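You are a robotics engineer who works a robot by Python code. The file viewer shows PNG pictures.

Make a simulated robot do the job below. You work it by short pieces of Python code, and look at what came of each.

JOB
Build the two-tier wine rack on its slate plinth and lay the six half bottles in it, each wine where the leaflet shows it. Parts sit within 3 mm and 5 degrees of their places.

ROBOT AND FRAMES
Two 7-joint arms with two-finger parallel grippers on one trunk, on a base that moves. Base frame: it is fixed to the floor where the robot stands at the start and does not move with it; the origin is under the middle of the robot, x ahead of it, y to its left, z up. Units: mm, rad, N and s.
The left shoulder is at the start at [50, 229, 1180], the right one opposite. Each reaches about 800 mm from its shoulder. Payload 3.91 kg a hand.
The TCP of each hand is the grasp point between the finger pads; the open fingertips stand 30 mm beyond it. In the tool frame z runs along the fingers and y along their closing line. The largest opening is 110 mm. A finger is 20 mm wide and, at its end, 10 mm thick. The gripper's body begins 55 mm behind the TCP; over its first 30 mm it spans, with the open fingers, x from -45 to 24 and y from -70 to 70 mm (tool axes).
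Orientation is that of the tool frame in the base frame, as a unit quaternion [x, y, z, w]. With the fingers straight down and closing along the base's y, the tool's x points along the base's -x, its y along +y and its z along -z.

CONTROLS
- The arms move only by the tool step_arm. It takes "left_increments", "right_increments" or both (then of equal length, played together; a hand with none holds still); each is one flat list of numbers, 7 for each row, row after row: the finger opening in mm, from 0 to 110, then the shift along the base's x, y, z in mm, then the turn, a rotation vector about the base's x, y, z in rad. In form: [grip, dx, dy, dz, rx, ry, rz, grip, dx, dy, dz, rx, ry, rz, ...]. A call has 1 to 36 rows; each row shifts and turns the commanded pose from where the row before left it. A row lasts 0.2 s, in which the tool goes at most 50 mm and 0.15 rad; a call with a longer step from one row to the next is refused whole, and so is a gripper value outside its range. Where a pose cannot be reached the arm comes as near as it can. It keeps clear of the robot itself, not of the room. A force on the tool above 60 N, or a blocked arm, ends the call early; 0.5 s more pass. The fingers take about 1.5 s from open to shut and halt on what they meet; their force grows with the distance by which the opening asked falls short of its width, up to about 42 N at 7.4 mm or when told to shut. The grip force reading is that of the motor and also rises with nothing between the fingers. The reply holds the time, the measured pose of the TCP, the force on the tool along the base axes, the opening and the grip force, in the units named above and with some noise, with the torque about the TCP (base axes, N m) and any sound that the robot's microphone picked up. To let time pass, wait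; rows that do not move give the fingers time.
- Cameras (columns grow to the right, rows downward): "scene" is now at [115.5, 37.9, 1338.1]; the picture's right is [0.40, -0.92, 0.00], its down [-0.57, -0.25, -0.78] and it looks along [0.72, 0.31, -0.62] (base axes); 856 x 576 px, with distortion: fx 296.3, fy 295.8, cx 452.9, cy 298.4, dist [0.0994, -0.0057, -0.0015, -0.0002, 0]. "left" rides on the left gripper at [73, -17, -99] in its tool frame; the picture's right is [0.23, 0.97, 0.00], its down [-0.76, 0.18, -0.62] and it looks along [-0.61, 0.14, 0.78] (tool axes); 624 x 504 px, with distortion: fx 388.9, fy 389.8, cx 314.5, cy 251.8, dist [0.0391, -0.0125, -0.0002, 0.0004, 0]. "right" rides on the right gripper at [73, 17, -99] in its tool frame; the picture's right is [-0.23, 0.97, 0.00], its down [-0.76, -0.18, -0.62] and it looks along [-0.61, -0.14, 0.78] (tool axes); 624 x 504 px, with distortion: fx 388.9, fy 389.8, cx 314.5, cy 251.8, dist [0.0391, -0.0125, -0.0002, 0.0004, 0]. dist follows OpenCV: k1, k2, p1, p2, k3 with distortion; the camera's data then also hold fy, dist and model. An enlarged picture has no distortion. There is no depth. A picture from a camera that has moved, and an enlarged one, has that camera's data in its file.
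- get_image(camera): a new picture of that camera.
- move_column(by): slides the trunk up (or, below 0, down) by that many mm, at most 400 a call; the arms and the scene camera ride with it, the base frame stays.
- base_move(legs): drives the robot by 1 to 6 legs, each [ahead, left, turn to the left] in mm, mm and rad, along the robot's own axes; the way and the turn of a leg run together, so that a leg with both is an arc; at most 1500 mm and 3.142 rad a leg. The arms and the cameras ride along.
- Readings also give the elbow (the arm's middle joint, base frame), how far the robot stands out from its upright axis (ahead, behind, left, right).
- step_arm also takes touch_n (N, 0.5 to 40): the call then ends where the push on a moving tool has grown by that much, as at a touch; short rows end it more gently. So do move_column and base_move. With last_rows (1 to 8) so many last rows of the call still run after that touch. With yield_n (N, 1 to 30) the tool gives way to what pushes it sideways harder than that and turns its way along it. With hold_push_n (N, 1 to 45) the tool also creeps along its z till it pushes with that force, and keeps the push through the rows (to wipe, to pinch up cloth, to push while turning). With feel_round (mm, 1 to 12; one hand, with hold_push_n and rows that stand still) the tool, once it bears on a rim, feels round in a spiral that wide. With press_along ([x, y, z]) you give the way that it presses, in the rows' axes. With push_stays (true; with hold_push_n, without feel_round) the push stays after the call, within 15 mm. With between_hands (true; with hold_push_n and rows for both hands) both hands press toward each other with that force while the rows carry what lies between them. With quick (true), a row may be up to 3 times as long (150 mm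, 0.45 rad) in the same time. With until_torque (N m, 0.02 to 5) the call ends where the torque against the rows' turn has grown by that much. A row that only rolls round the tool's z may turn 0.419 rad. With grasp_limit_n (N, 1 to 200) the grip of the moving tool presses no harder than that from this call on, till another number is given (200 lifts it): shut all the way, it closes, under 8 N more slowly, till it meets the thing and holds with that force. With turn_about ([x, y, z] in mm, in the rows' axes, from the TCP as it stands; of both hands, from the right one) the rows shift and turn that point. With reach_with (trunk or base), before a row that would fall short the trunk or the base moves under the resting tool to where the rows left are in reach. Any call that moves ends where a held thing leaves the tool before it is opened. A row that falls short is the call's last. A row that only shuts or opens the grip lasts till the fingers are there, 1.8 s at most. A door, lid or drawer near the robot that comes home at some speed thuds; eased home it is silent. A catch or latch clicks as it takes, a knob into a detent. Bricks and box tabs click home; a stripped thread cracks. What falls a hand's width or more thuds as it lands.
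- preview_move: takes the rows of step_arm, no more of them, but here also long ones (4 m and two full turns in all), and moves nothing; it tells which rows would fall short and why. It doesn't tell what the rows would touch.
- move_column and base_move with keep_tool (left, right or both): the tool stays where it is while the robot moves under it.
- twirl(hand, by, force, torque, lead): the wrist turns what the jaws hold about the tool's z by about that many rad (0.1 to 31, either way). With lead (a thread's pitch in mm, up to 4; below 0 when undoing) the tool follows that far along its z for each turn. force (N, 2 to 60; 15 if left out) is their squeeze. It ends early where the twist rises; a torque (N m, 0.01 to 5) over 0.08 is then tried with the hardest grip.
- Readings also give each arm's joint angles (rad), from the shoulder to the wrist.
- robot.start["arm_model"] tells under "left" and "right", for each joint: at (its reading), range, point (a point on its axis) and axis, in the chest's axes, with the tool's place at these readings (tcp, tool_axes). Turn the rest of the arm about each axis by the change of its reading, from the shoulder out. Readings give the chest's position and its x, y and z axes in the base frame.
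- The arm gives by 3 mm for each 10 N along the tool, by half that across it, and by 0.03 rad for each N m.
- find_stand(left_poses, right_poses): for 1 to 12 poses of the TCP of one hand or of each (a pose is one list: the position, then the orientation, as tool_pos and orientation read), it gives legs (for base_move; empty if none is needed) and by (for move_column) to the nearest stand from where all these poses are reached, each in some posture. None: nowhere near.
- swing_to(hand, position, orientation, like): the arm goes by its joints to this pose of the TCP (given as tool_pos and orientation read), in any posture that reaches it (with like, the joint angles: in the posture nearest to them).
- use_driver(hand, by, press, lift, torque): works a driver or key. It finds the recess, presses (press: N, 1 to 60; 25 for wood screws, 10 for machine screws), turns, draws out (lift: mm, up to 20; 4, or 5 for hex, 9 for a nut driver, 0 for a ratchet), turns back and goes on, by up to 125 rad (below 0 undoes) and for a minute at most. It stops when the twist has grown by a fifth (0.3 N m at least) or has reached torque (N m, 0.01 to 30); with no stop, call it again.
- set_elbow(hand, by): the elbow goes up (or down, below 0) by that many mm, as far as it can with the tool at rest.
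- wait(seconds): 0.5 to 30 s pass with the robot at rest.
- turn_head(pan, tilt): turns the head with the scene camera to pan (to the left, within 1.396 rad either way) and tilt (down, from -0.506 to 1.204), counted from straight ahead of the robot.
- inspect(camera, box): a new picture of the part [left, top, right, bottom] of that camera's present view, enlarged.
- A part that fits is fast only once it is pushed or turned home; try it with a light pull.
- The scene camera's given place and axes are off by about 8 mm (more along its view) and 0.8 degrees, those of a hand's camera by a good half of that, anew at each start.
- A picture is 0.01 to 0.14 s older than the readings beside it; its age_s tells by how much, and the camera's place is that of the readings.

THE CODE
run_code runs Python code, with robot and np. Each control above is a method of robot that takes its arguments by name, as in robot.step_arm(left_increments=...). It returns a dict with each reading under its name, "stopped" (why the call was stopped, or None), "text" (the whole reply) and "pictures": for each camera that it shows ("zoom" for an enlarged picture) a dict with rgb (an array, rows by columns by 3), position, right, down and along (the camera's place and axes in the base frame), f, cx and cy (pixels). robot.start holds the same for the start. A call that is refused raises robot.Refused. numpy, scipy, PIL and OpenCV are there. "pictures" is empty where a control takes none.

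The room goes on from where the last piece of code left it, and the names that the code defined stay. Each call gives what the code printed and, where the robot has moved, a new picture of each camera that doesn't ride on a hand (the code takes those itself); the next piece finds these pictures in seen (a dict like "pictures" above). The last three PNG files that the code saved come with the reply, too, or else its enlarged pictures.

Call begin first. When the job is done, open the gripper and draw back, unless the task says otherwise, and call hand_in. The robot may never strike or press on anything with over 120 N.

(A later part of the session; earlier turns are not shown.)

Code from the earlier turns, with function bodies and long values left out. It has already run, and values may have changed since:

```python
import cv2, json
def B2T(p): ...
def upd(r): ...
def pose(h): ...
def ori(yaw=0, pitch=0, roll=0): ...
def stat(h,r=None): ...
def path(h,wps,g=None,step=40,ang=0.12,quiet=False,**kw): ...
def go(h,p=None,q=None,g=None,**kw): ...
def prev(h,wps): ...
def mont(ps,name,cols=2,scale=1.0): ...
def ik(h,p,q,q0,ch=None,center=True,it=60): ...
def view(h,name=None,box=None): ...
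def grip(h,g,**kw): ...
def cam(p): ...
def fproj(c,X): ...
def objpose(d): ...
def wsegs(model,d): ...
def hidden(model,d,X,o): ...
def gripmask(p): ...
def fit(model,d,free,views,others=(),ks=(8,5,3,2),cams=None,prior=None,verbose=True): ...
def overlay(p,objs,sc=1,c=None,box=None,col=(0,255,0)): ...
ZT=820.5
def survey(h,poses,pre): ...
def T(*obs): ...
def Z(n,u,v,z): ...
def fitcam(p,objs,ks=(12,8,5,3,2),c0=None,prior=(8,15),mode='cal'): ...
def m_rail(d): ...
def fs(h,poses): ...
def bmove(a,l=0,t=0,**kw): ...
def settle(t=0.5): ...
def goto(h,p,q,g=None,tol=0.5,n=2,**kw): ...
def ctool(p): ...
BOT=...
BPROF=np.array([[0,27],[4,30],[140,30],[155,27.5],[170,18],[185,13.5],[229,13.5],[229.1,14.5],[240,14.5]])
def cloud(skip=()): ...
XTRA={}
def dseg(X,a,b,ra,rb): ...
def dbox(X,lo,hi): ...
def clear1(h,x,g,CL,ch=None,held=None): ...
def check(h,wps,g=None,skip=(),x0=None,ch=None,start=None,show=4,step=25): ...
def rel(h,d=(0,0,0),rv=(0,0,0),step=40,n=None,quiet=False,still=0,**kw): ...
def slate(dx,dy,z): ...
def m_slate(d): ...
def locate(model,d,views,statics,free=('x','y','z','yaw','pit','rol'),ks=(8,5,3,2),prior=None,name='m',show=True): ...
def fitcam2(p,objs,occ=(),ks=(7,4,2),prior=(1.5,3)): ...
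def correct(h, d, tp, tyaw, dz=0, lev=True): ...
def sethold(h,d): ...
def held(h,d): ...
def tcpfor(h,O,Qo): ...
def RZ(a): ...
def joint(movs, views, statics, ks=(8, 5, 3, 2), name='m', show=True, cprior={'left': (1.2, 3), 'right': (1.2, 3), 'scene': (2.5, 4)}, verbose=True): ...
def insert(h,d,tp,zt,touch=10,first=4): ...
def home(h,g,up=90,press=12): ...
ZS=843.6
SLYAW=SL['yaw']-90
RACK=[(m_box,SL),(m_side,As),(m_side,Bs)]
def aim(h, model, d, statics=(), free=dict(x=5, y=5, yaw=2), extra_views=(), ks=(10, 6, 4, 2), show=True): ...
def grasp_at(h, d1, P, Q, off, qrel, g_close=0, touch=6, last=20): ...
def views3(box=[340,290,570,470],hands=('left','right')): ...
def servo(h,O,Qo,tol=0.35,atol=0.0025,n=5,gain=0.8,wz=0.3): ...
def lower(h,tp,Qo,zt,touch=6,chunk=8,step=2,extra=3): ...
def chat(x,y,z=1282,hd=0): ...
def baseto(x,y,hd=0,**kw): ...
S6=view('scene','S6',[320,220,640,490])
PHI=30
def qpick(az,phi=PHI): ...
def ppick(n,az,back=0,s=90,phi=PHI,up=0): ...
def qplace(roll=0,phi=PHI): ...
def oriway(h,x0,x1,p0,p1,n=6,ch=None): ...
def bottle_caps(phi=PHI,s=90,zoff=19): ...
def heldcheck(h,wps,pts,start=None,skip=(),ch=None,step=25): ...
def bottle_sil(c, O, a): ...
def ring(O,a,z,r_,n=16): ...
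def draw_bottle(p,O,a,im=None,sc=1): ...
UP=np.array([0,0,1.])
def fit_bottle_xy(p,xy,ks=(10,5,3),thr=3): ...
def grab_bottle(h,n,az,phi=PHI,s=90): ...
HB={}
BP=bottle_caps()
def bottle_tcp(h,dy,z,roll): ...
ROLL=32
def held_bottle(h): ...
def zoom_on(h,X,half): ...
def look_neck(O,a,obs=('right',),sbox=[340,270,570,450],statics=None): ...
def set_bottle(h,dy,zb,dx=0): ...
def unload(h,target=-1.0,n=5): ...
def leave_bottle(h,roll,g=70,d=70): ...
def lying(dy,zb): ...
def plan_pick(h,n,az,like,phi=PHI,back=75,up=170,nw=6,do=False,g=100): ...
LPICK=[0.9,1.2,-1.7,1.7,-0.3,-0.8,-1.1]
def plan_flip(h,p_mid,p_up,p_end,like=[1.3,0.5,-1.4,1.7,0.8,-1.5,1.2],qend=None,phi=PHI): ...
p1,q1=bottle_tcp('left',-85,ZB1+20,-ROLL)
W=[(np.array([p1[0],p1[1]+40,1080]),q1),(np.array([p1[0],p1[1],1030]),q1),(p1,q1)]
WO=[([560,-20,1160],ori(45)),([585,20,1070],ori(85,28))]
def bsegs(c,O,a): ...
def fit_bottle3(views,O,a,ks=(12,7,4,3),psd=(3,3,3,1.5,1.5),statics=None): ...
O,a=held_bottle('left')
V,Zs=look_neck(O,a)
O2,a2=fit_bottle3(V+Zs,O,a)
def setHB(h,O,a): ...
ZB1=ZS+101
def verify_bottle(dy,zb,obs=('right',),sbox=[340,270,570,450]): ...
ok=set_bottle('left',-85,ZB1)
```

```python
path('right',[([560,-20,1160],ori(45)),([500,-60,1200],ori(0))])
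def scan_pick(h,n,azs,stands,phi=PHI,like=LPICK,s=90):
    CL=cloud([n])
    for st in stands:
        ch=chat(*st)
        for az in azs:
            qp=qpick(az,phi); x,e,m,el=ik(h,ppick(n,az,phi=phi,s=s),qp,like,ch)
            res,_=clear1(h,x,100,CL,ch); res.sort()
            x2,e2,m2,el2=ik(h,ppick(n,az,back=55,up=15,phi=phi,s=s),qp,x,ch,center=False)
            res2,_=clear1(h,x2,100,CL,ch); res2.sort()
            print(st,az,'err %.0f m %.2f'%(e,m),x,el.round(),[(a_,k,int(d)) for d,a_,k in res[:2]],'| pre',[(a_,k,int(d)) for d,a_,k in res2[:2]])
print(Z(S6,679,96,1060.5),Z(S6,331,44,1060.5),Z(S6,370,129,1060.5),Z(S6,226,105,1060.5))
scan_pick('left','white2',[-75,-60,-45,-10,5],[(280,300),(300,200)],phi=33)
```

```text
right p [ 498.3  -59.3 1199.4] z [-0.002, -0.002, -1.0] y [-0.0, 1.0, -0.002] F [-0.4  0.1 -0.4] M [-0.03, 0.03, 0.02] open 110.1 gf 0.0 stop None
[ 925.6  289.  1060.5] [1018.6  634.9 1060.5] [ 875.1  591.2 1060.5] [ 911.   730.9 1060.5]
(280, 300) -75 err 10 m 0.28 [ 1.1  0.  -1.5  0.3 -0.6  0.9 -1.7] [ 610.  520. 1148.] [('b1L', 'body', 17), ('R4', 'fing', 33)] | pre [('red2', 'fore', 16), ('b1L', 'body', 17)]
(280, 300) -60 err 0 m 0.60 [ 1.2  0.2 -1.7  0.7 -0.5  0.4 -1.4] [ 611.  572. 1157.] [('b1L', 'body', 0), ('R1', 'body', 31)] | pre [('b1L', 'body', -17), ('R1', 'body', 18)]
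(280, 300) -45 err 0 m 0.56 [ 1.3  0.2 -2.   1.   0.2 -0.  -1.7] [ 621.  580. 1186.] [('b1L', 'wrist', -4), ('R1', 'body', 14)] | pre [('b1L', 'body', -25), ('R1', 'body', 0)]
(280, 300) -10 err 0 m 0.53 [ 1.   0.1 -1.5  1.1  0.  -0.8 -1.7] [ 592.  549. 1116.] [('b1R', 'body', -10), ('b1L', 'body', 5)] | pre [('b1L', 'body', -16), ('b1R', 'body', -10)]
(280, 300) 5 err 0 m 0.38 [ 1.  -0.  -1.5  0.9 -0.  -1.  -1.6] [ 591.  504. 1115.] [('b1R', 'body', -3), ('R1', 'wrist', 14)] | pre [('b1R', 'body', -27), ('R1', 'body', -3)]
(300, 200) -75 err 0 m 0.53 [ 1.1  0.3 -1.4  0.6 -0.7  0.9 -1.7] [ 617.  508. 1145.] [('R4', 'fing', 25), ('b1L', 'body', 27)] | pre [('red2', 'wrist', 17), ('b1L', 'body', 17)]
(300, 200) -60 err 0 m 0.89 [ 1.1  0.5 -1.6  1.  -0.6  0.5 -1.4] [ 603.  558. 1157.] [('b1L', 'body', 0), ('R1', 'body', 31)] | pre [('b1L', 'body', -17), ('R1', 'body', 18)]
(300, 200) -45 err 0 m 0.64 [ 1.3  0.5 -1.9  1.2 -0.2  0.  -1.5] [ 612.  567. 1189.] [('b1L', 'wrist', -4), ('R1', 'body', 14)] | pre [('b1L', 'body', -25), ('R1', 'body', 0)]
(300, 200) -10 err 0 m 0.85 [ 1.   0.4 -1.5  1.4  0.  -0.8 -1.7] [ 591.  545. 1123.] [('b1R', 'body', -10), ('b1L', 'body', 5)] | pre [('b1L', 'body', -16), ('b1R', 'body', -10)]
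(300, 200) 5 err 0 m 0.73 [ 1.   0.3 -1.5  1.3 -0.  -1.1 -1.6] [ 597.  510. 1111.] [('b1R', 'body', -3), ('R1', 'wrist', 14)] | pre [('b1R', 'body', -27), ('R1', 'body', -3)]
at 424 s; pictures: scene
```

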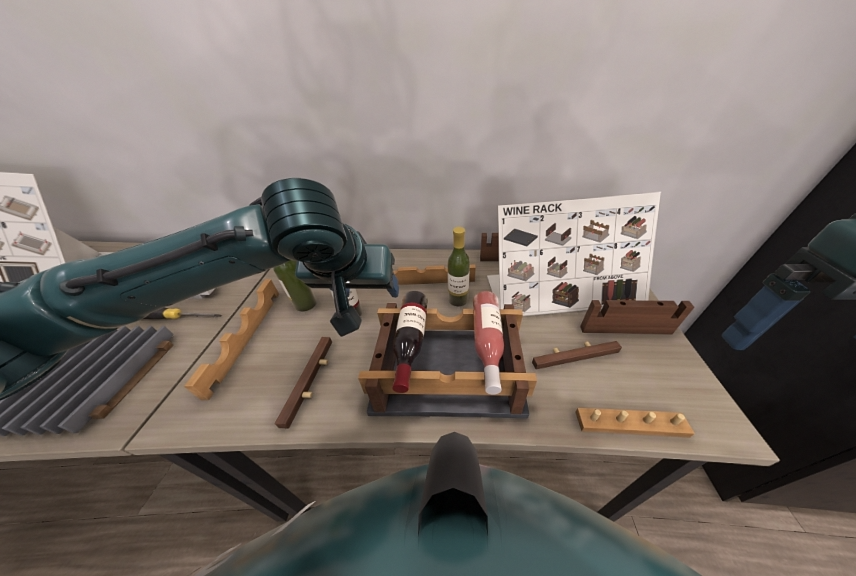

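```python
BOT['white2']=[928,288]
baseto(265,260)
qn=ori(-15,35)
def neckp(xy,q,s=214): return np.array([xy[0],xy[1],ZT+s])-q.apply([0,0,14])
pn=neckp(BOT['white2'],qn)
W=[(np.array([780,340,1150.]),qn),(pn-qn.apply([0,0,70]),qn)]
x=check('left',W,g=70); check('left',[(pn,qn)],g=70,x0=x,start=W[-1],skip=['white2']); r=prev('left',W+[(pn,qn)])
path('left',W,g=70); settle()
v=view('left'); vs=view('scene',None,[380,200,520,340])
O=np.array([*BOT['white2'],ZT])
mont([draw_bottle(v,O,UP),draw_bottle(vs,O,UP)],'m')
```

```text
base [ 264.3  261.8 1280.7] hd -0.4 dt 1.6 None []
-> [ 780.  340. 1150.] err 0.0 margin 0.33 j [1.3, 0.57, -1.17, 1.93, 0.92, -1.55, 0.97] elb [ 581.  639. 1215.] [('b1L', 'fing', 132), ('white2', 'fing', 138), ('b1R', 'fing', 158), ('R1', 'fing', 160)]
-> [ 881.5  300.5 1103.3] err 0.0 margin 0.50 j [1.3, 0.33, -1.23, 1.42, 0.85, -1.32, 0.77] elb [ 606.  571. 1206.] [('white2', 'fing', 36), ('leaflet', 'fing', 103), ('b1R', 'fing', 128), ('b1L', 'fing', 136)]
-> [ 920.2  290.1 1046. ] err 0.0 margin 0.62 j [1.24, 0.22, -1.27, 1.15, 0.82, -1.15, 0.68] elb [ 609.  537. 1188.] [('leaflet', 'fing', 60), ('b1R', 'cam', 107), ('b1L', 'cam', 110), ('R1', 'cam', 119)]
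every row is in reach
left p [ 881.4  299.4 1101.5] z [0.555, -0.146, -0.819] y [0.26, 0.966, 0.004] F [-1.3 -0.8  0.1] M [-0.04, -0.01, -0.01] open 70.3 gf 0.0 stop None
at 428 s; pictures: scene, m.png
```

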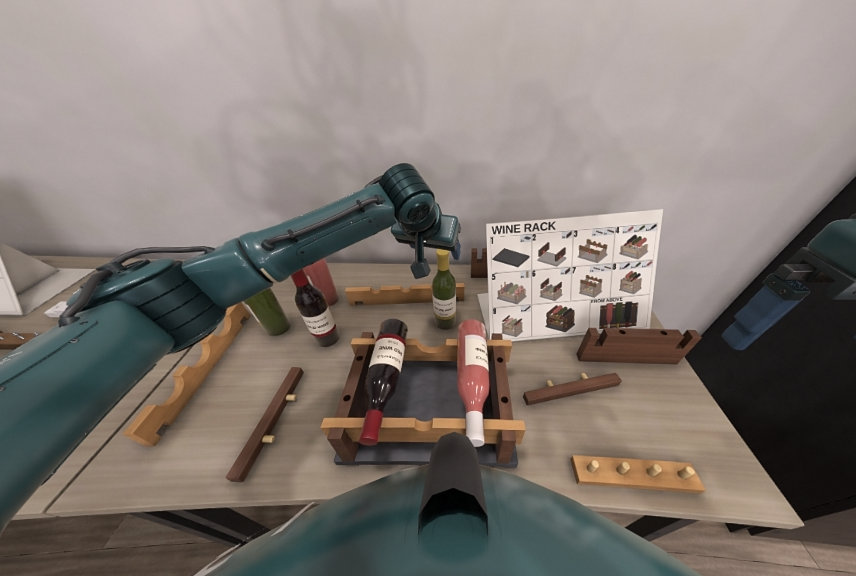

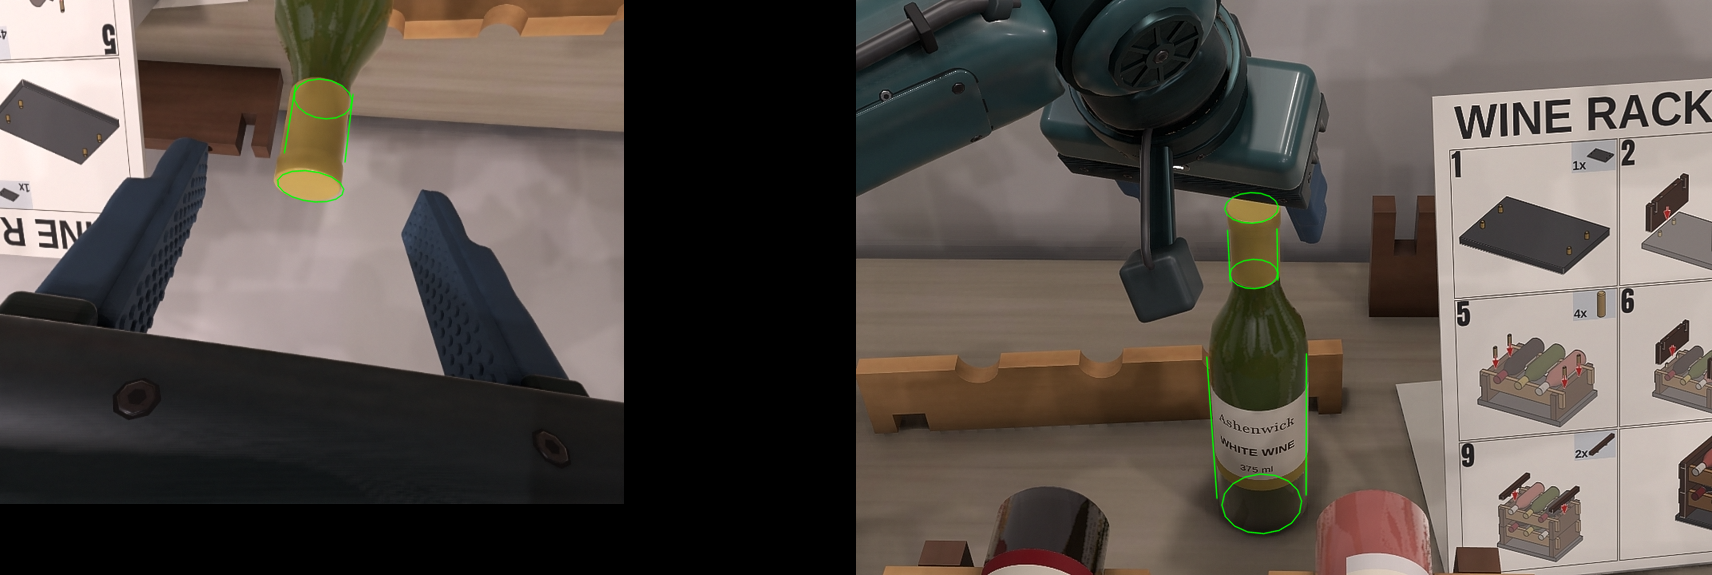

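```python
def upright_pts(h,O):
    P,Q=pose(h); X=np.concatenate([ring(O,UP,z,np.interp(z,*BPROF.T),12)[:,0] for z in np.arange(0,241,12.)]); return Q.inv().apply(X-P)
pn=neckp(BOT['white2'],qn,210)
go('left',pn-qn.apply([0,0,25]),qn,step=15,quiet=True)
r=go('left',pn,qn,step=8,touch_n=4)
grip('left',40); grip('left',0); settle(); stat('left')
O=np.array([*BOT['white2'],ZT]); setHB('left',O,UP); UPT=upright_pts('left',O); del BOT['white2']
rel('left',[0,0,15],step=6); settle(); stat('left')
STG=[765,728]
q2=ori(10,35); ps=neckp(STG,q2,210)
W=[(pn+[-10,0,175],qn),(np.array([800,480,pn[2]+175]),ori(0,35)),(np.array([745,620,pn[2]+175]),q2),(ps+[0,0,150],q2),(ps+[0,0,15],q2)]
check('left',W,g=28); heldcheck('left',W,UPT); r=prev('left',W)
```

```text
left p [ 921.5  289.5 1042.8] z [0.553, -0.145, -0.82] y [0.258, 0.966, 0.004] F [-0.8  0.1 -0.8] M [-0.02, 0.04, 0.04] open 70.3 gf 0.0 stop None
left p [ 921.3  289.2 1042.8] z [0.553, -0.145, -0.82] y [0.258, 0.966, 0.004] F [-1.1 -0.9 -0.6] M [-0.04, 0.01, -0.01] open 27.4 gf 41.7 stop None
left p [ 921.7  290.2 1057.4] z [0.549, -0.145, -0.823] y [0.259, 0.966, 0.002] F [ 0.2  0.1 -6.9] M [0.02, 0.03, -0.02] open 27.4 gf 42.4 stop None
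left p [ 921.8  290.2 1057.3] z [0.551, -0.146, -0.822] y [0.259, 0.966, 0.002] F [-0.8  0.2 -5.7] M [0.01, 0.04, 0.01] open 27.4 gf 41.6 stop None
-> [ 910.2  290.1 1217. ] err 0.0 margin 0.55 j [1.5, 0.21, -1.13, 1.21, 0.97, -1.45, 0.64] elb [ 625.  535. 1268.] [('leaflet', 'fing', 81), ('b1R', 'cam', 138), ('b1L', 'cam', 140), ('R1', 'cam', 153)]
-> [ 800.  480. 1217.] err 0.0 margin 0.35 j [1.36, 0.83, -1.0, 1.91, 1.05, -1.66, 0.91] elb [ 538.  706. 1246.] [('leaflet', 'fing', 157), ('red2', 'fing', 157), ('b1L', 'fing', 216), ('b1R', 'fing', 243)]
-> [ 745.  620. 1217.] err 0.0 margin 0.35 j [1.25, 1.27, -0.89, 2.05, 1.18, -1.56, 0.85] elb [ 424.  781. 1261.] [('red2', 'fing', 150), ('white1', 'fing', 207), ('b1L', 'fing', 226), ('B', 'fing', 243)]
-> [ 757.1  726.6 1192. ] err 0.0 margin 0.49 j [1.15, 1.46, -0.9, 1.84, 1.27, -1.3, 0.55] elb [ 372.  795. 1272.] [('white1', 'fing', 160), ('red2', 'fing', 161), ('rose2', 'fing', 257), ('R1', 'fing', 276)]
-> [ 757.1  726.6 1057. ] err 0.0 margin 0.65 j [0.91, 1.46, -1.08, 1.83, 1.08, -0.92, 0.7] elb [ 366.  795. 1258.] [('white1', 'fing', 114), ('red2', 'body', 130), ('R2', 'fing', 164), ('capL', 'fing', 196)]
   held -> [ 910.2  290.1 1217. ] [('table', 37), ('R4', 55), ('leaflet', 79), ('leafbase', 93)]
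   held -> [ 800.  480. 1217.] [('b1L', 28), ('B', 51), ('R1', 51), ('red2', 79)]
   held -> [ 745.  620. 1217.] [('R1', 52), ('B', 53), ('red2', 56), ('b1L', 64)]
   held -> [ 757.1  726.6 1192. ] [('red2', 82), ('white1', 91), ('R2', 114), ('capL', 139)]
   held -> [ 757.1  726.6 1057. ] [('table', 14), ('capL', 61), ('R2', 65), ('white1', 88)]
every row is in reach
at 434 s; pictures: scene
```

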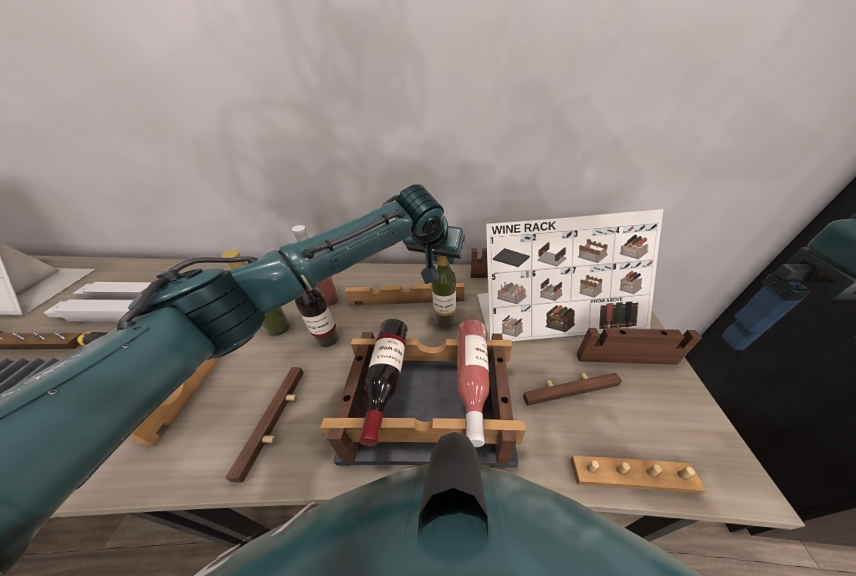

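```python
W=[(pn+[0,0,100],qn),(pn+[-10,0,190],qn),(np.array([805,480,pn[2]+190]),ori(0,35)),(np.array([745,620,pn[2]+185]),q2),(ps+[0,0,150],q2),(ps+[0,0,12],q2)]
path('left',W,step=15,ang=0.05); settle()
O,a=held_bottle('left'); print(O,a.round(3).tolist())
vs=zoom_on('scene',O+a*120,110); v=view('left')
mont([draw_bottle(v,O,a),draw_bottle(vs,O,a)],'m')
```

```text
left p [ 757.5  724.8 1052.8] z [0.568, 0.101, -0.817] y [-0.172, 0.985, 0.002] F [-1.  -0.9 -6.7] M [0.01, 0.09, -0.02] open 27.4 gf 42.3 stop None
[765.2 726.3 830.9] [-0.007, 0.001, 1.0]
at 447 s; pictures: scene, m.png
```

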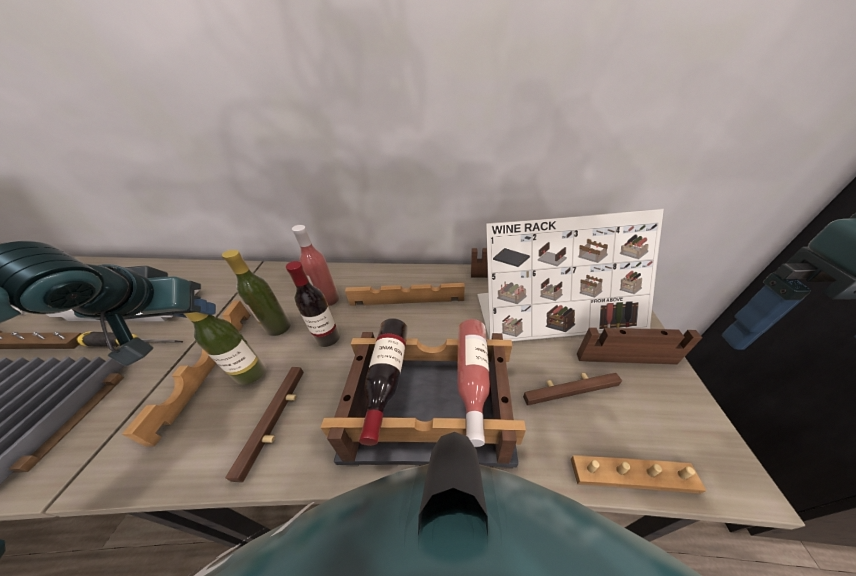

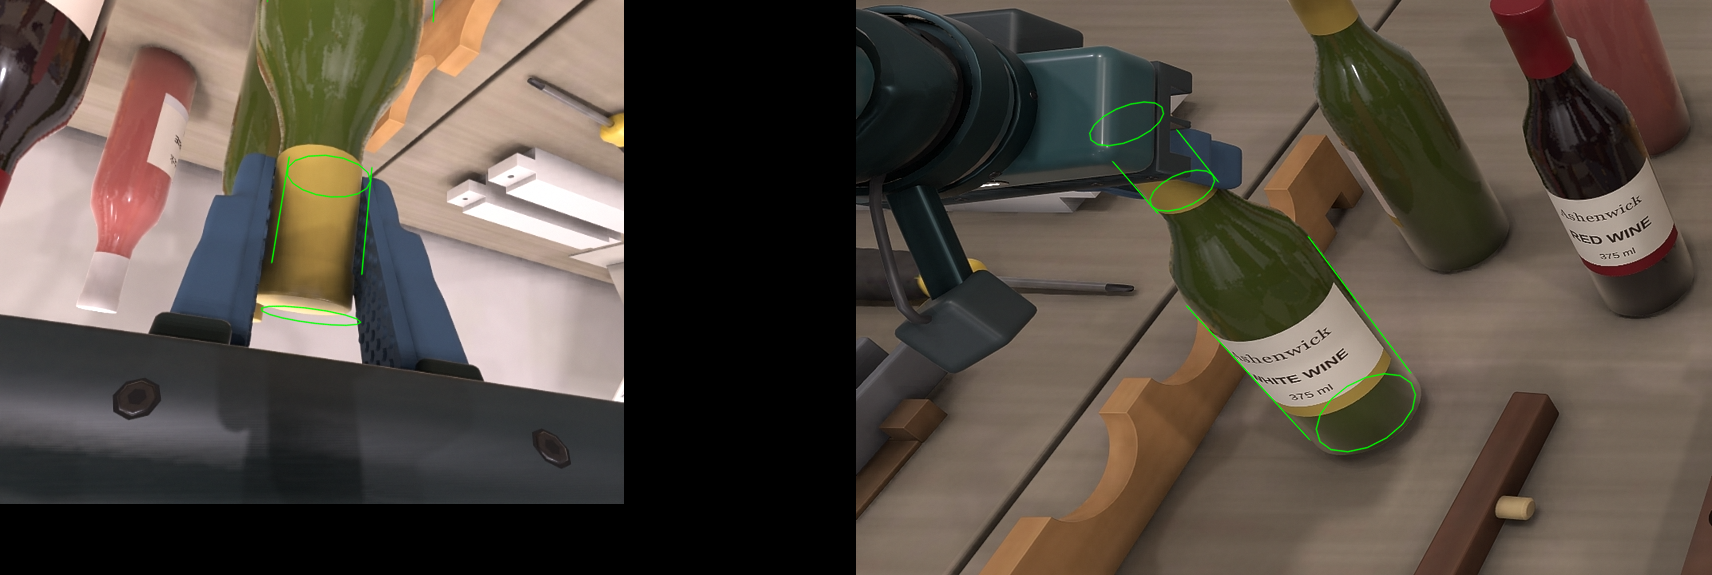

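```python
r=rel('left',[0,0,-16],step=2,touch_n=6)
unload('left')
O,a=held_bottle('left'); BOT['white2']=[O[0],O[1]]
grip('left',40); grip('left',70); P,Q=pose('left'); rel('left',-Q.apply([0,0,70]),step=15)
baseto(178,300)
go('left',[640,600,1140],qplace(0))
az=10; W=plan_pick('left','white2',az,LPICK,up=190)
```

```text
>> stopped in row 8 (left hand): the force on the tool changed by as much as was asked; the commanded pose now lies on the row's line, as far along as the tool got
left p [ 756.4  726.  1042.7] z [0.57, 0.101, -0.816] y [-0.172, 0.985, 0.002] F [ 0.4  0.  -4.4] M [-0.03, -0.01, 0.02] open 27.4 gf 41.8 stop stopped in row 8 (left hand): the force on the tool changed by as much as was asked; the commanded pose now lies on the row's line, as far along as the tool got
   F [ 1.6  0.2 -4. ] M [-0.02, -0.01, 0.01] O [764.9 727.2 820.5]
   F [ 0.5 -0.2 -3.2] M [-0.05, -0.04, -0.05] O [765.2 727.6 820.6]
   F [ 1.5 -0.   0.9] M [-0.03, 0.04, -0.01] O [764.9 727.3 820.5]
left p [ 713.1  717.9 1097.6] z [0.571, 0.099, -0.815] y [-0.171, 0.985, -0.001] F [ 1.  -0.5 -0.8] M [0.02, -0.02, 0.02] open 70.1 gf 0.1 stop None
base [ 178.9  299.5 1281.1] hd -0.4 dt 1.5 None []
left p [ 638.8  598.2 1140.8] z [0.494, -0.001, -0.869] y [0.013, 1.0, 0.006] F [ 0.6 -0.2 -1.3] M [0.0, 0.0, 0.0] open 70.1 gf 0.0 stop None
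pick [ 0.9  1.1 -1.5  1.5 -0.2 -0.6 -1.3] 0.0 1.02 [ 354.8  793.9 1179.5]
high [ 1.1  1.6 -1.4  2.2  0.4 -0.8 -1.8] 0.0 0.35 [ 255.5  837.4 1274.1]
-> [ 643.2  616.8 1135.7] err 0.0 margin 0.31 j [1.07, 1.29, -0.98, 2.2, 1.01, -1.38, 0.43] elb [ 327.  821. 1242.] [('white2', 'fing', 110), ('R3', 'fing', 171), ('B', 'fing', 178), ('b1L', 'fing', 190)]
-> [ 647.5  635.4 1130.5] err 0.0 margin 0.28 j [1.06, 1.36, -1.05, 2.23, 0.87, -1.28, 0.01] elb [ 310.  826. 1249.] [('white2', 'fing', 104), ('R3', 'fing', 172), ('B', 'fing', 180), ('red2', 'fing', 194)]
-> [ 651.9  654.  1125.4] err 0.0 margin 0.27 j [1.04, 1.42, -1.11, 2.24, 0.73, -1.17, -0.42] elb [ 294.  831. 1256.] [('white2', 'fing', 104), ('R3', 'fing', 181), ('red2', 'fing', 184), ('B', 'fing', 191)]
-> [ 656.3  672.6 1120.3] err 0.0 margin 0.27 j [1.03, 1.47, -1.17, 2.23, 0.59, -1.06, -0.86] elb [ 280.  834. 1262.] [('white2', 'fing', 103), ('red2', 'fing', 176), ('R3', 'body', 204), ('white1', 'fing', 210)]
-> [ 660.6  691.1 1115.1] err 0.0 margin 0.28 j [1.01, 1.52, -1.22, 2.21, 0.47, -0.93, -1.31] elb [ 267.  836. 1268.] [('white2', 'fing', 88), ('red2', 'fing', 173), ('R2', 'fing', 205), ('white1', 'fing', 210)]
-> [ 665.   709.7 1110. ] err 0.0 margin 0.31 j [0.99, 1.56, -1.26, 2.17, 0.36, -0.8, -1.78] elb [ 255.  837. 1274.] [('white2', 'fing', 83), ('red2', 'fing', 174), ('R2', 'fing', 205), ('white1', 'fing', 209)]
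-> [674.9 711.5 940. ] err 0.0 margin 0.38 j [0.72, 1.29, -1.41, 1.82, -0.27, -0.7, -1.29] elb [ 305.  819. 1204.] [('white2', 'fing', 48), ('R2', 'fing', 62), ('capL', 'fing', 76), ('table', 'any', 95)]
-> [684.7 713.2 920. ] err 0.0 margin 0.78 j [0.7, 1.23, -1.41, 1.74, -0.31, -0.68, -1.25] elb [ 314.  813. 1190.] [('white2', 'fing', 41), ('R2', 'fing', 48), ('capL', 'fing', 57), ('table', 'any', 75)]
-> [748.7 724.5 920. ] err 0.0 margin 0.85 j [0.82, 1.1, -1.42, 1.49, -0.18, -0.55, -1.38] elb [ 351.  794. 1174.] [('R2', 'fing', 39), ('capL', 'fing', 59), ('table', 'any', 75), ('red2', 'fing', 91)]
every row is in reach
at 459 s; pictures: scene
```

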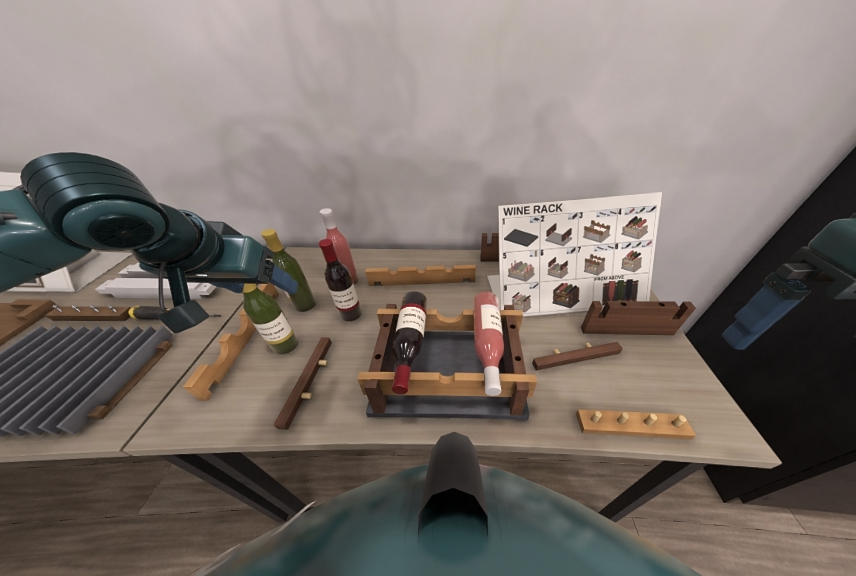

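```python
_fbxy=fit_bottle_xy
def fit_bottle_xy(p,xy,**kw):
    x=_fbxy(p,xy,**kw); d=x-cam(p)['position'][:2]; return x-d/np.linalg.norm(d)*1.8
path('left',W,g=100); settle()
ok=grab_bottle('left','white2',az)
if ok:
    rel('left',[0,0,20],step=7); settle(); stat('left'); del BOT['white2']
    W=plan_flip('left',[[740,715,990]],[690,680,1090],[680,420,1130])
    p1,q1=bottle_tcp('left',0,ZB1+40,0)
    W2=[(np.array([p1[0],p1[1],1080]),q1),(p1,q1)]
```

```text
left p [686.5 716.7 922. ] z [0.851, 0.158, -0.501] y [0.182, -0.983, -0.0] F [1.  0.5 0.6] M [-0.0, -0.01, 0.0] open 100.1 gf 0.0 stop None
  bottle [765.4 725.8] n 45 med 0.93
left p [747.4 725.5 921.3] z [0.852, 0.15, -0.502] y [0.173, -0.985, -0.001] F [ 0.2  0.2 -0.1] M [-0.02, 0.01, 0.0] open 100.1 gf 0.1 stop None
  miss [ 0.8 -0.8 -1. ]
left p [747.2 725.4 921. ] z [0.851, 0.145, -0.504] y [0.17, -0.985, 0.003] F [ 0.3 -3.  -0.6] M [-0.09, -0.03, -0.05] open 59.2 gf 42.2 stop None
  in hand [-78.    0.   65.5] [0.864, 0.0, -0.504]
left p [746.8 724.7 941.2] z [0.85, 0.146, -0.506] y [0.169, -0.986, 0.0] F [ 0.5 -0.4 -6.2] M [-0.02, 0.12, 0.0] open 59.2 gf 41.7 stop None
left p [746.8 725.  941.4] z [0.85, 0.146, -0.506] y [0.169, -0.986, 0.0] F [ 0.4 -0.5 -6.2] M [-0.02, 0.12, 0.01] open 59.2 gf 41.8 stop None
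[ 1.1  1.4 -1.4  2.1  0.3 -0.9 -1.7] 0.0 0.4
[ 1.7  0.7 -1.7  2.   1.1 -1.4  1.3] 0.0 0.54
-> [740. 715. 990.] err 0.0 margin 0.79 j [0.97, 1.23, -1.45, 1.72, 0.06, -0.64, -1.58] elb [ 335.  812. 1211.] [('R2', 'fing', 79), ('capL', 'fing', 104), ('white1', 'fing', 107), ('red2', 'fing', 107)]
-> [ 690.  680. 1090.] err 0.0 margin 0.40 j [1.11, 1.41, -1.41, 2.11, 0.31, -0.88, -1.74] elb [ 295.  830. 1252.] [('red2', 'fing', 116), ('R2', 'fing', 129), ('white1', 'fing', 131), ('capL', 'fing', 148)]
-> [ 688.3  636.7 1096.7] err 0.0 margin 0.36 j [1.11, 1.33, -1.32, 2.15, 0.46, -0.99, -1.25] elb [ 317.  824. 1243.] [('red2', 'fing', 140), ('R3', 'body', 183), ('white1', 'fing', 188), ('B', 'body', 191)]
-> [ 686.7  593.3 1103.3] err 0.0 margin 0.34 j [1.1, 1.23, -1.23, 2.17, 0.6, -1.12, -0.78] elb [ 344.  813. 1230.] [('red2', 'fing', 139), ('R3', 'body', 161), ('B', 'body', 171), ('R1', 'fing', 179)]
-> [ 685.  550. 1110.] err 0.0 margin 0.34 j [1.09, 1.1, -1.14, 2.16, 0.71, -1.27, -0.31] elb [ 376.  794. 1213.] [('B', 'fing', 137), ('red2', 'fing', 139), ('R3', 'fing', 145), ('b1L', 'fing', 151)]
-> [ 683.3  506.7 1116.7] err 0.0 margin 0.36 j [1.08, 0.93, -1.05, 2.13, 0.78, -1.44, 0.15] elb [ 412.  765. 1194.] [('b1L', 'fing', 124), ('B', 'fing', 128), ('R3', 'fing', 142), ('red2', 'fing', 145)]
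-> [ 681.7  463.3 1123.3] err 0.0 margin 0.38 j [1.08, 0.74, -0.99, 2.07, 0.81, -1.63, 0.6] elb [ 448.  724. 1176.] [('b1L', 'fing', 114), ('B', 'fing', 129), ('R3', 'fing', 145), ('R1', 'fing', 155)]
-> [ 680.  420. 1130.] err 0.0 margin 0.18 j [1.09, 0.53, -0.94, 1.97, 0.79, -1.82, 1.04] elb [ 481.  670. 1162.] [('b1L', 'fing', 115), ('B', 'fing', 146), ('R3', 'fing', 162), ('R1', 'fing', 165)]
   held -> [740. 715. 990.] [('table', 37), ('capL', 62), ('R2', 69), ('white1', 92)]
   held -> [ 690.  680. 1090.] [('capL', 82), ('table', 89), ('R2', 91), ('white1', 108)]
   held -> [ 688.3  636.7 1096.7] [('red2', 121), ('R1', 128), ('B', 134), ('R3', 147)]
   held -> [ 686.7  593.3 1103.3] [('R1', 103), ('B', 104), ('red2', 121), ('b1L', 124)]
   held -> [ 685.  550. 1110.] [('R1', 99), ('B', 99), ('b1L', 103), ('red2', 126)]
   held -> [ 683.3  506.7 1116.7] [('b1L', 102), ('B', 111), ('R1', 112), ('red2', 137)]
   held -> [ 681.7  463.3 1123.3] [('b1L', 109), ('B', 130), ('R1', 130), ('R3', 137)]
   held -> [ 680.  420. 1130.] [('b1L', 111), ('B', 134), ('R3', 138), ('R1', 138)]
every row is in reach
at 475 s; pictures: scene
```

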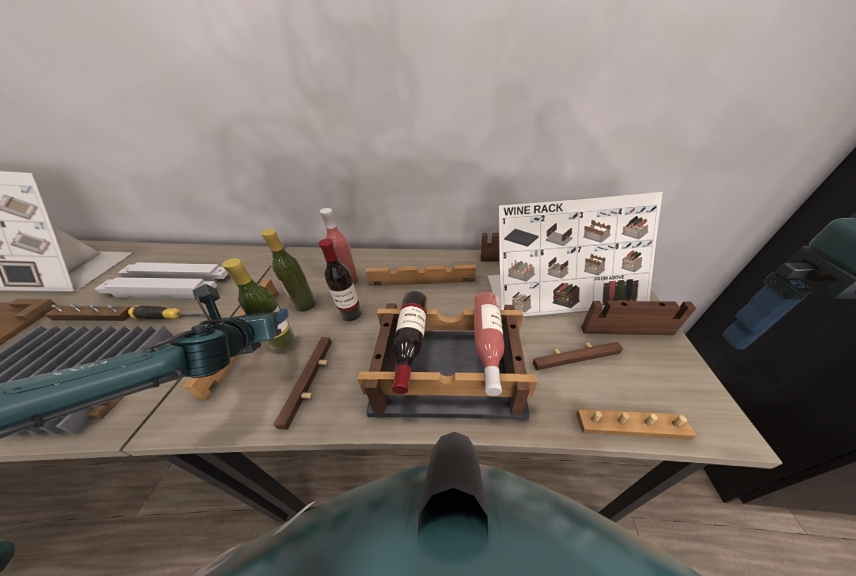

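```python
path('left',W,step=25,ang=0.1)
def elbow(h,by):
    r=upd(robot.set_elbow(hand=h,by=by)); print('  elbow',B2T(r[h+'_elbow']),r[h+'_joint angles'])
elbow('left',80)
p1,q1=bottle_tcp('left',0,ZB1+35,0)
W2=[(np.array([p1[0],p1[1],1080]),q1),(p1,q1)]
check('left',W2+[(p1-[0,0,35],q1)],g=66); heldcheck('left',W2,BP)
path('left',W2,step=20); goto('left',p1,q1)
WO=[([560,0,1160],ori(45)),([585,70,1080],ori(85,30))]
path('right',WO); settle()
O,a=held_bottle('left')
V,Zs=look_neck(O,a)
O2,a2=fit_bottle3(V+Zs,O,a)
print(O2,a2.round(3).tolist(),slate(125,0,ZB1))
mont([draw_bottle(p,O2,a2) for p in V+Zs],'m')
```

```text
left p [ 680.9  419.8 1130. ] z [0.498, -0.008, -0.867] y [0.016, 1.0, -0.0] F [ 1.5 -0.3 -5.9] M [-0.0, 0.04, 0.01] open 59.2 gf 42.0 stop None
  elbow [ 486.9  698.4 1241.9] [1.384, 0.656, -1.318, 1.969, 0.99, -1.587, 1.225]
-> [ 704.4  309.8 1080. ] err 0.0 margin 0.42 j [1.34, 0.31, -1.42, 1.68, 0.85, -1.55, 1.32] elb [ 525.  599. 1217.] [('b1R', 'fing', 82), ('b1L', 'fing', 83), ('R1', 'fing', 115), ('B', 'fing', 131)]
-> [704.4 309.8 996.8] err 0.0 margin 0.50 j [1.21, 0.3, -1.51, 1.61, 0.71, -1.4, 1.35] elb [ 514.  596. 1178.] [('b1R', 'fing', 16), ('b1L', 'fing', 18), ('R1', 'fing', 43), ('R3', 'cam', 78)]
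-> [704.4 309.8 961.8] err 0.0 margin 0.63 j [1.16, 0.29, -1.55, 1.56, 0.66, -1.34, 1.37] elb [ 509.  593. 1163.] [('b1L', 'fing', 1), ('b1R', 'fing', 3), ('R1', 'fing', 28), ('R3', 'cam', 43)]
   held -> [ 704.4  309.8 1080. ] [('b1L', 83), ('b1R', 86), ('R1', 95), ('R3', 104)]
   held -> [704.4 309.8 996.8] [('R1', 19), ('R3', 25), ('b1L', 32), ('b1R', 33)]
left p [703.9 308.7 996.1] z [0.499, -0.009, -0.867] y [0.02, 1.0, 0.001] F [-0.3 -0.2 -6.8] M [-0.03, 0.08, -0.01] open 59.2 gf 42.0 stop None
left p [702.1 309.8 995.8] z [0.507, -0.006, -0.862] y [0.017, 1.0, 0.002] F [ 0.2  0.  -6.5] M [0.01, 0.06, -0.01] open 59.2 gf 42.4 stop None
right p [ 583.8   69.3 1080. ] z [0.045, 0.498, -0.866] y [-0.996, 0.088, -0.001] F [ 0.7 -0.5 -0.2] M [0.0, 0.0, -0.02] open 110.1 gf 0.1 stop None
 cams [[-0.1, -1.2, -0.5, 1.5, -0.8, 0.9], [0.4, 0.6, 1.0, -3.5, 0.1, 1.8]] med 0.26 n 1354
  bottle shift [ 1.7 -1.6  1.2 -0.6 -0.6] sd [0.1 0.3 0.2 0.4 0.3] med 0.35 n 307
[804.5 307.1 980.5] [-1.0, 0.013, -0.007] [804.8 308.4 944.6]
at 494 s; pictures: scene, m.png
```

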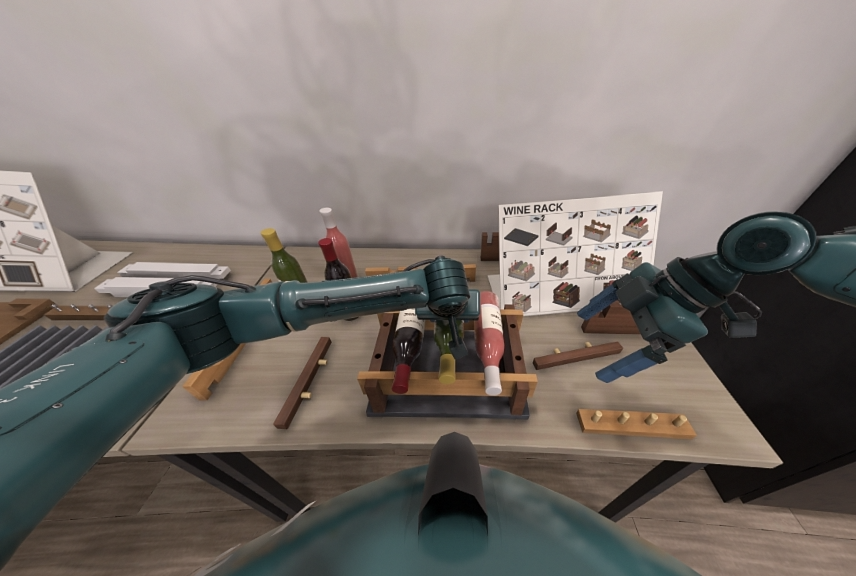

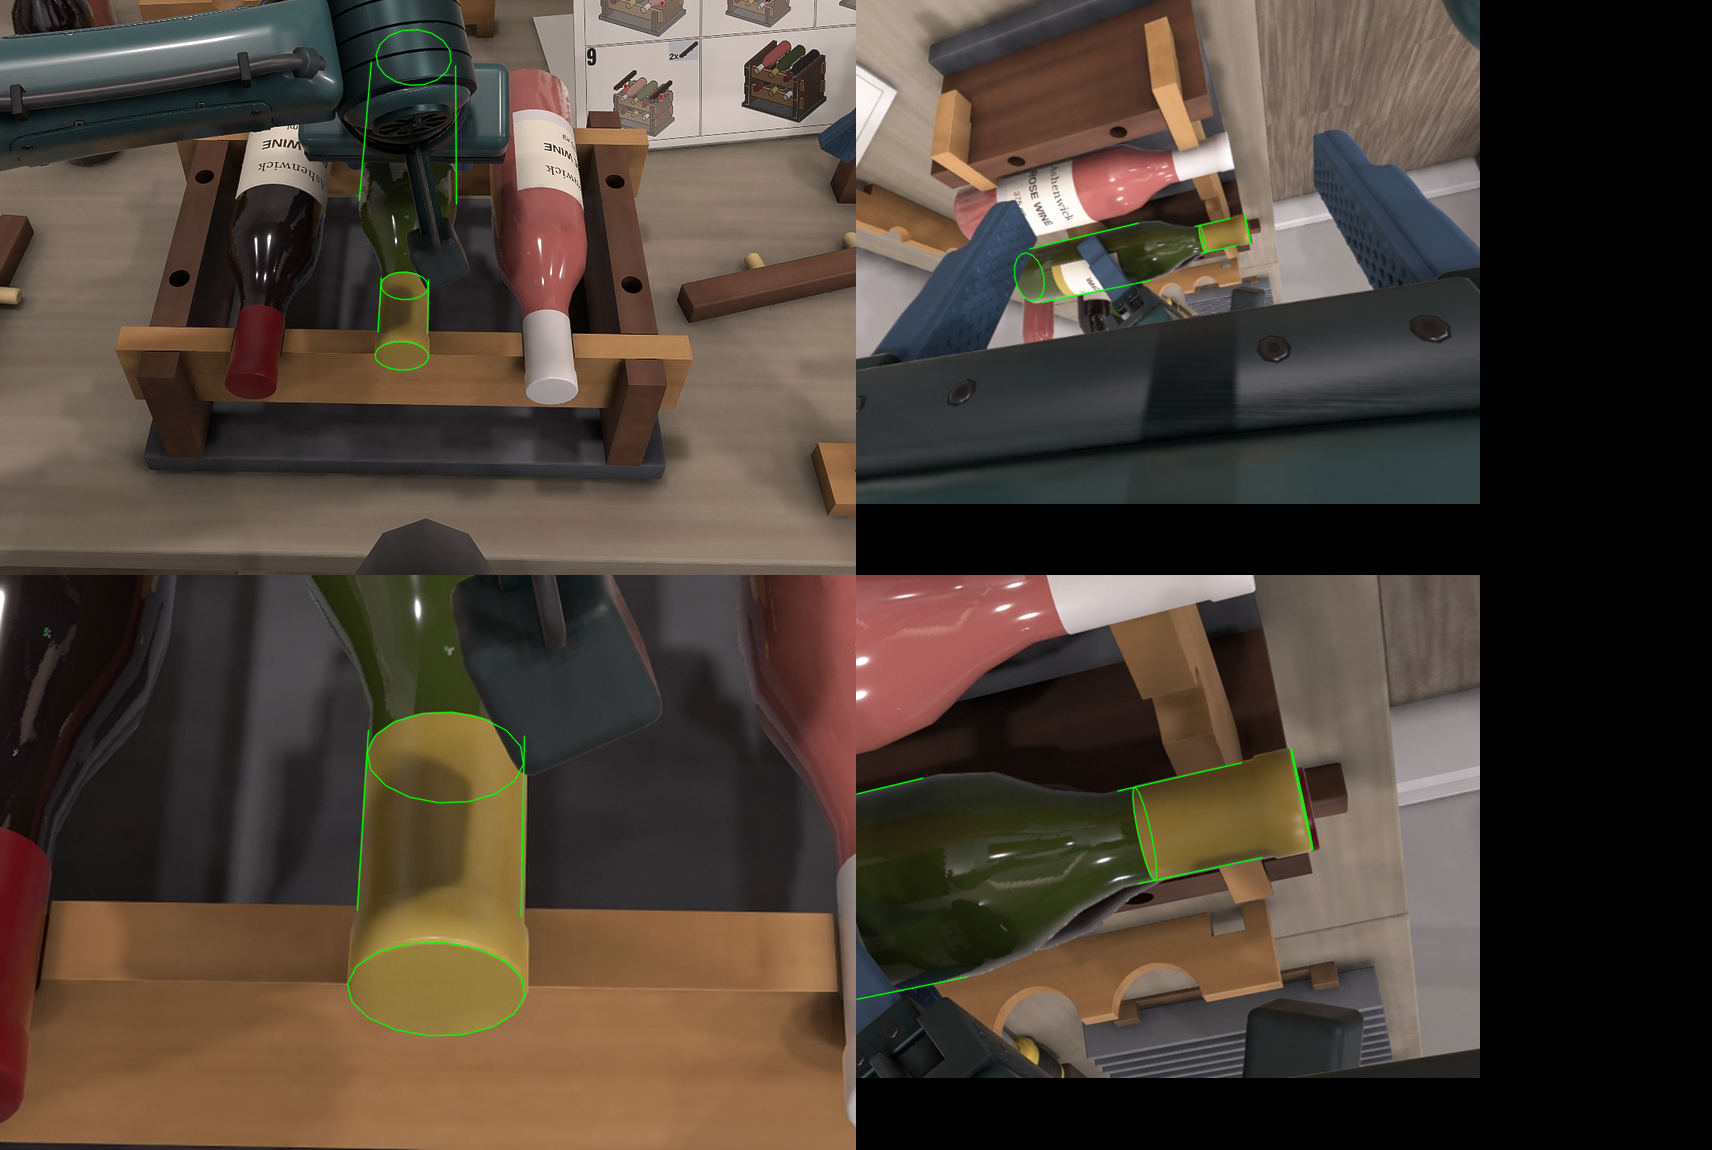

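```python
setHB('left',O2,a2); ZB1=ZS+101.5
ok=set_bottle('left',0,ZB1,dx=0.3)
if ok:
    unload('left'); leave_bottle('left',0,g=66)
    go('left',[640,440,1130],qplace(0),step=30); settle()
    verify_bottle(0,ZB1)
    XTRA['b1M']=lying(0,ZB1)
```

```text
err [ 1.4  0.  25.2] F [-0.8  0.1 -6.6] M [-0.0, 0.05, 0.01]
   err [ 0.7  0.1 16.7] F [ 0.1 -0.1 -6.6] M [0.03, 0.07, 0.04]
   err [-1.1  0.4  7.5] F [ 0.  -0.5 -6.7] M [-0.0, 0.02, 0.03]
   err [ 0.6 -2.1  3.6] F [ 0.9 -0.1 -6.7] M [-0.0, 0.11, 0.0]
   err [0.1 0.1 1.8] F [ 0.2 -4.6 -5.4] M [-0.04, -0.03, 0.03]
  >> stopped in row 3 (left hand): the force on the tool changed by as much as was asked; the commanded pose now lies on the row's line, as far along as the tool got
   err [-0.8  0.6  0.7] F [-0.7 -2.3 -6.1] M [-0.06, 0.06, 0.0]
   F [-0.3 -2.9 -5.7] M [-0.04, 0.05, -0.02] O [804.4 308.7 945.8]
   F [-2.  -2.6 -2.9] M [-0.04, 0.1, 0.0] O [804.5 308.6 945.7]
   F [-0.6 -3.5 -3. ] M [-0.03, 0.12, 0.04] O [804.5 308.8 945.7]
   F [-1.2 -3.9 -1. ] M [-0.05, 0.14, 0.0] O [804.5 308.7 945.7]
left p [703.5 311.7 962.3] z [0.498, -0.011, -0.867] y [0.021, 1.0, -0.001] F [-0.2  0.2  0.1] M [-0.01, -0.01, -0.01] open 66.1 gf 0.0 stop None
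left p [ 702.6  313.4 1028.9] z [0.498, -0.011, -0.867] y [0.021, 1.0, -0.001] F [-0.3  0.1  0.6] M [-0.01, 0.03, -0.03] open 66.1 gf 0.0 stop None
left p [ 639.2  439.8 1129.9] z [0.504, -0.006, -0.863] y [0.015, 1.0, 0.002] F [-0.5  0.2 -0.1] M [-0.01, 0.04, 0.02] open 66.1 gf 0.0 stop None
 cams [[-0.2, -1.1, -0.2, 1.6, -0.7, 0.7], [0.2, 0.3, 1.1, -2.8, 0.2, 1.8]] med 0.29 n 1425
  bottle shift [-0.5 -0.3  0.5 -0.  -0.9] sd [0.1 0.2 0.2 0.2 0.3] med 0.47 n 332
  lies: base err [-0.5 -0.2  1. ] top err [-0.5 -0.3 -0.4]
at 515 s; pictures: scene, m.png
```

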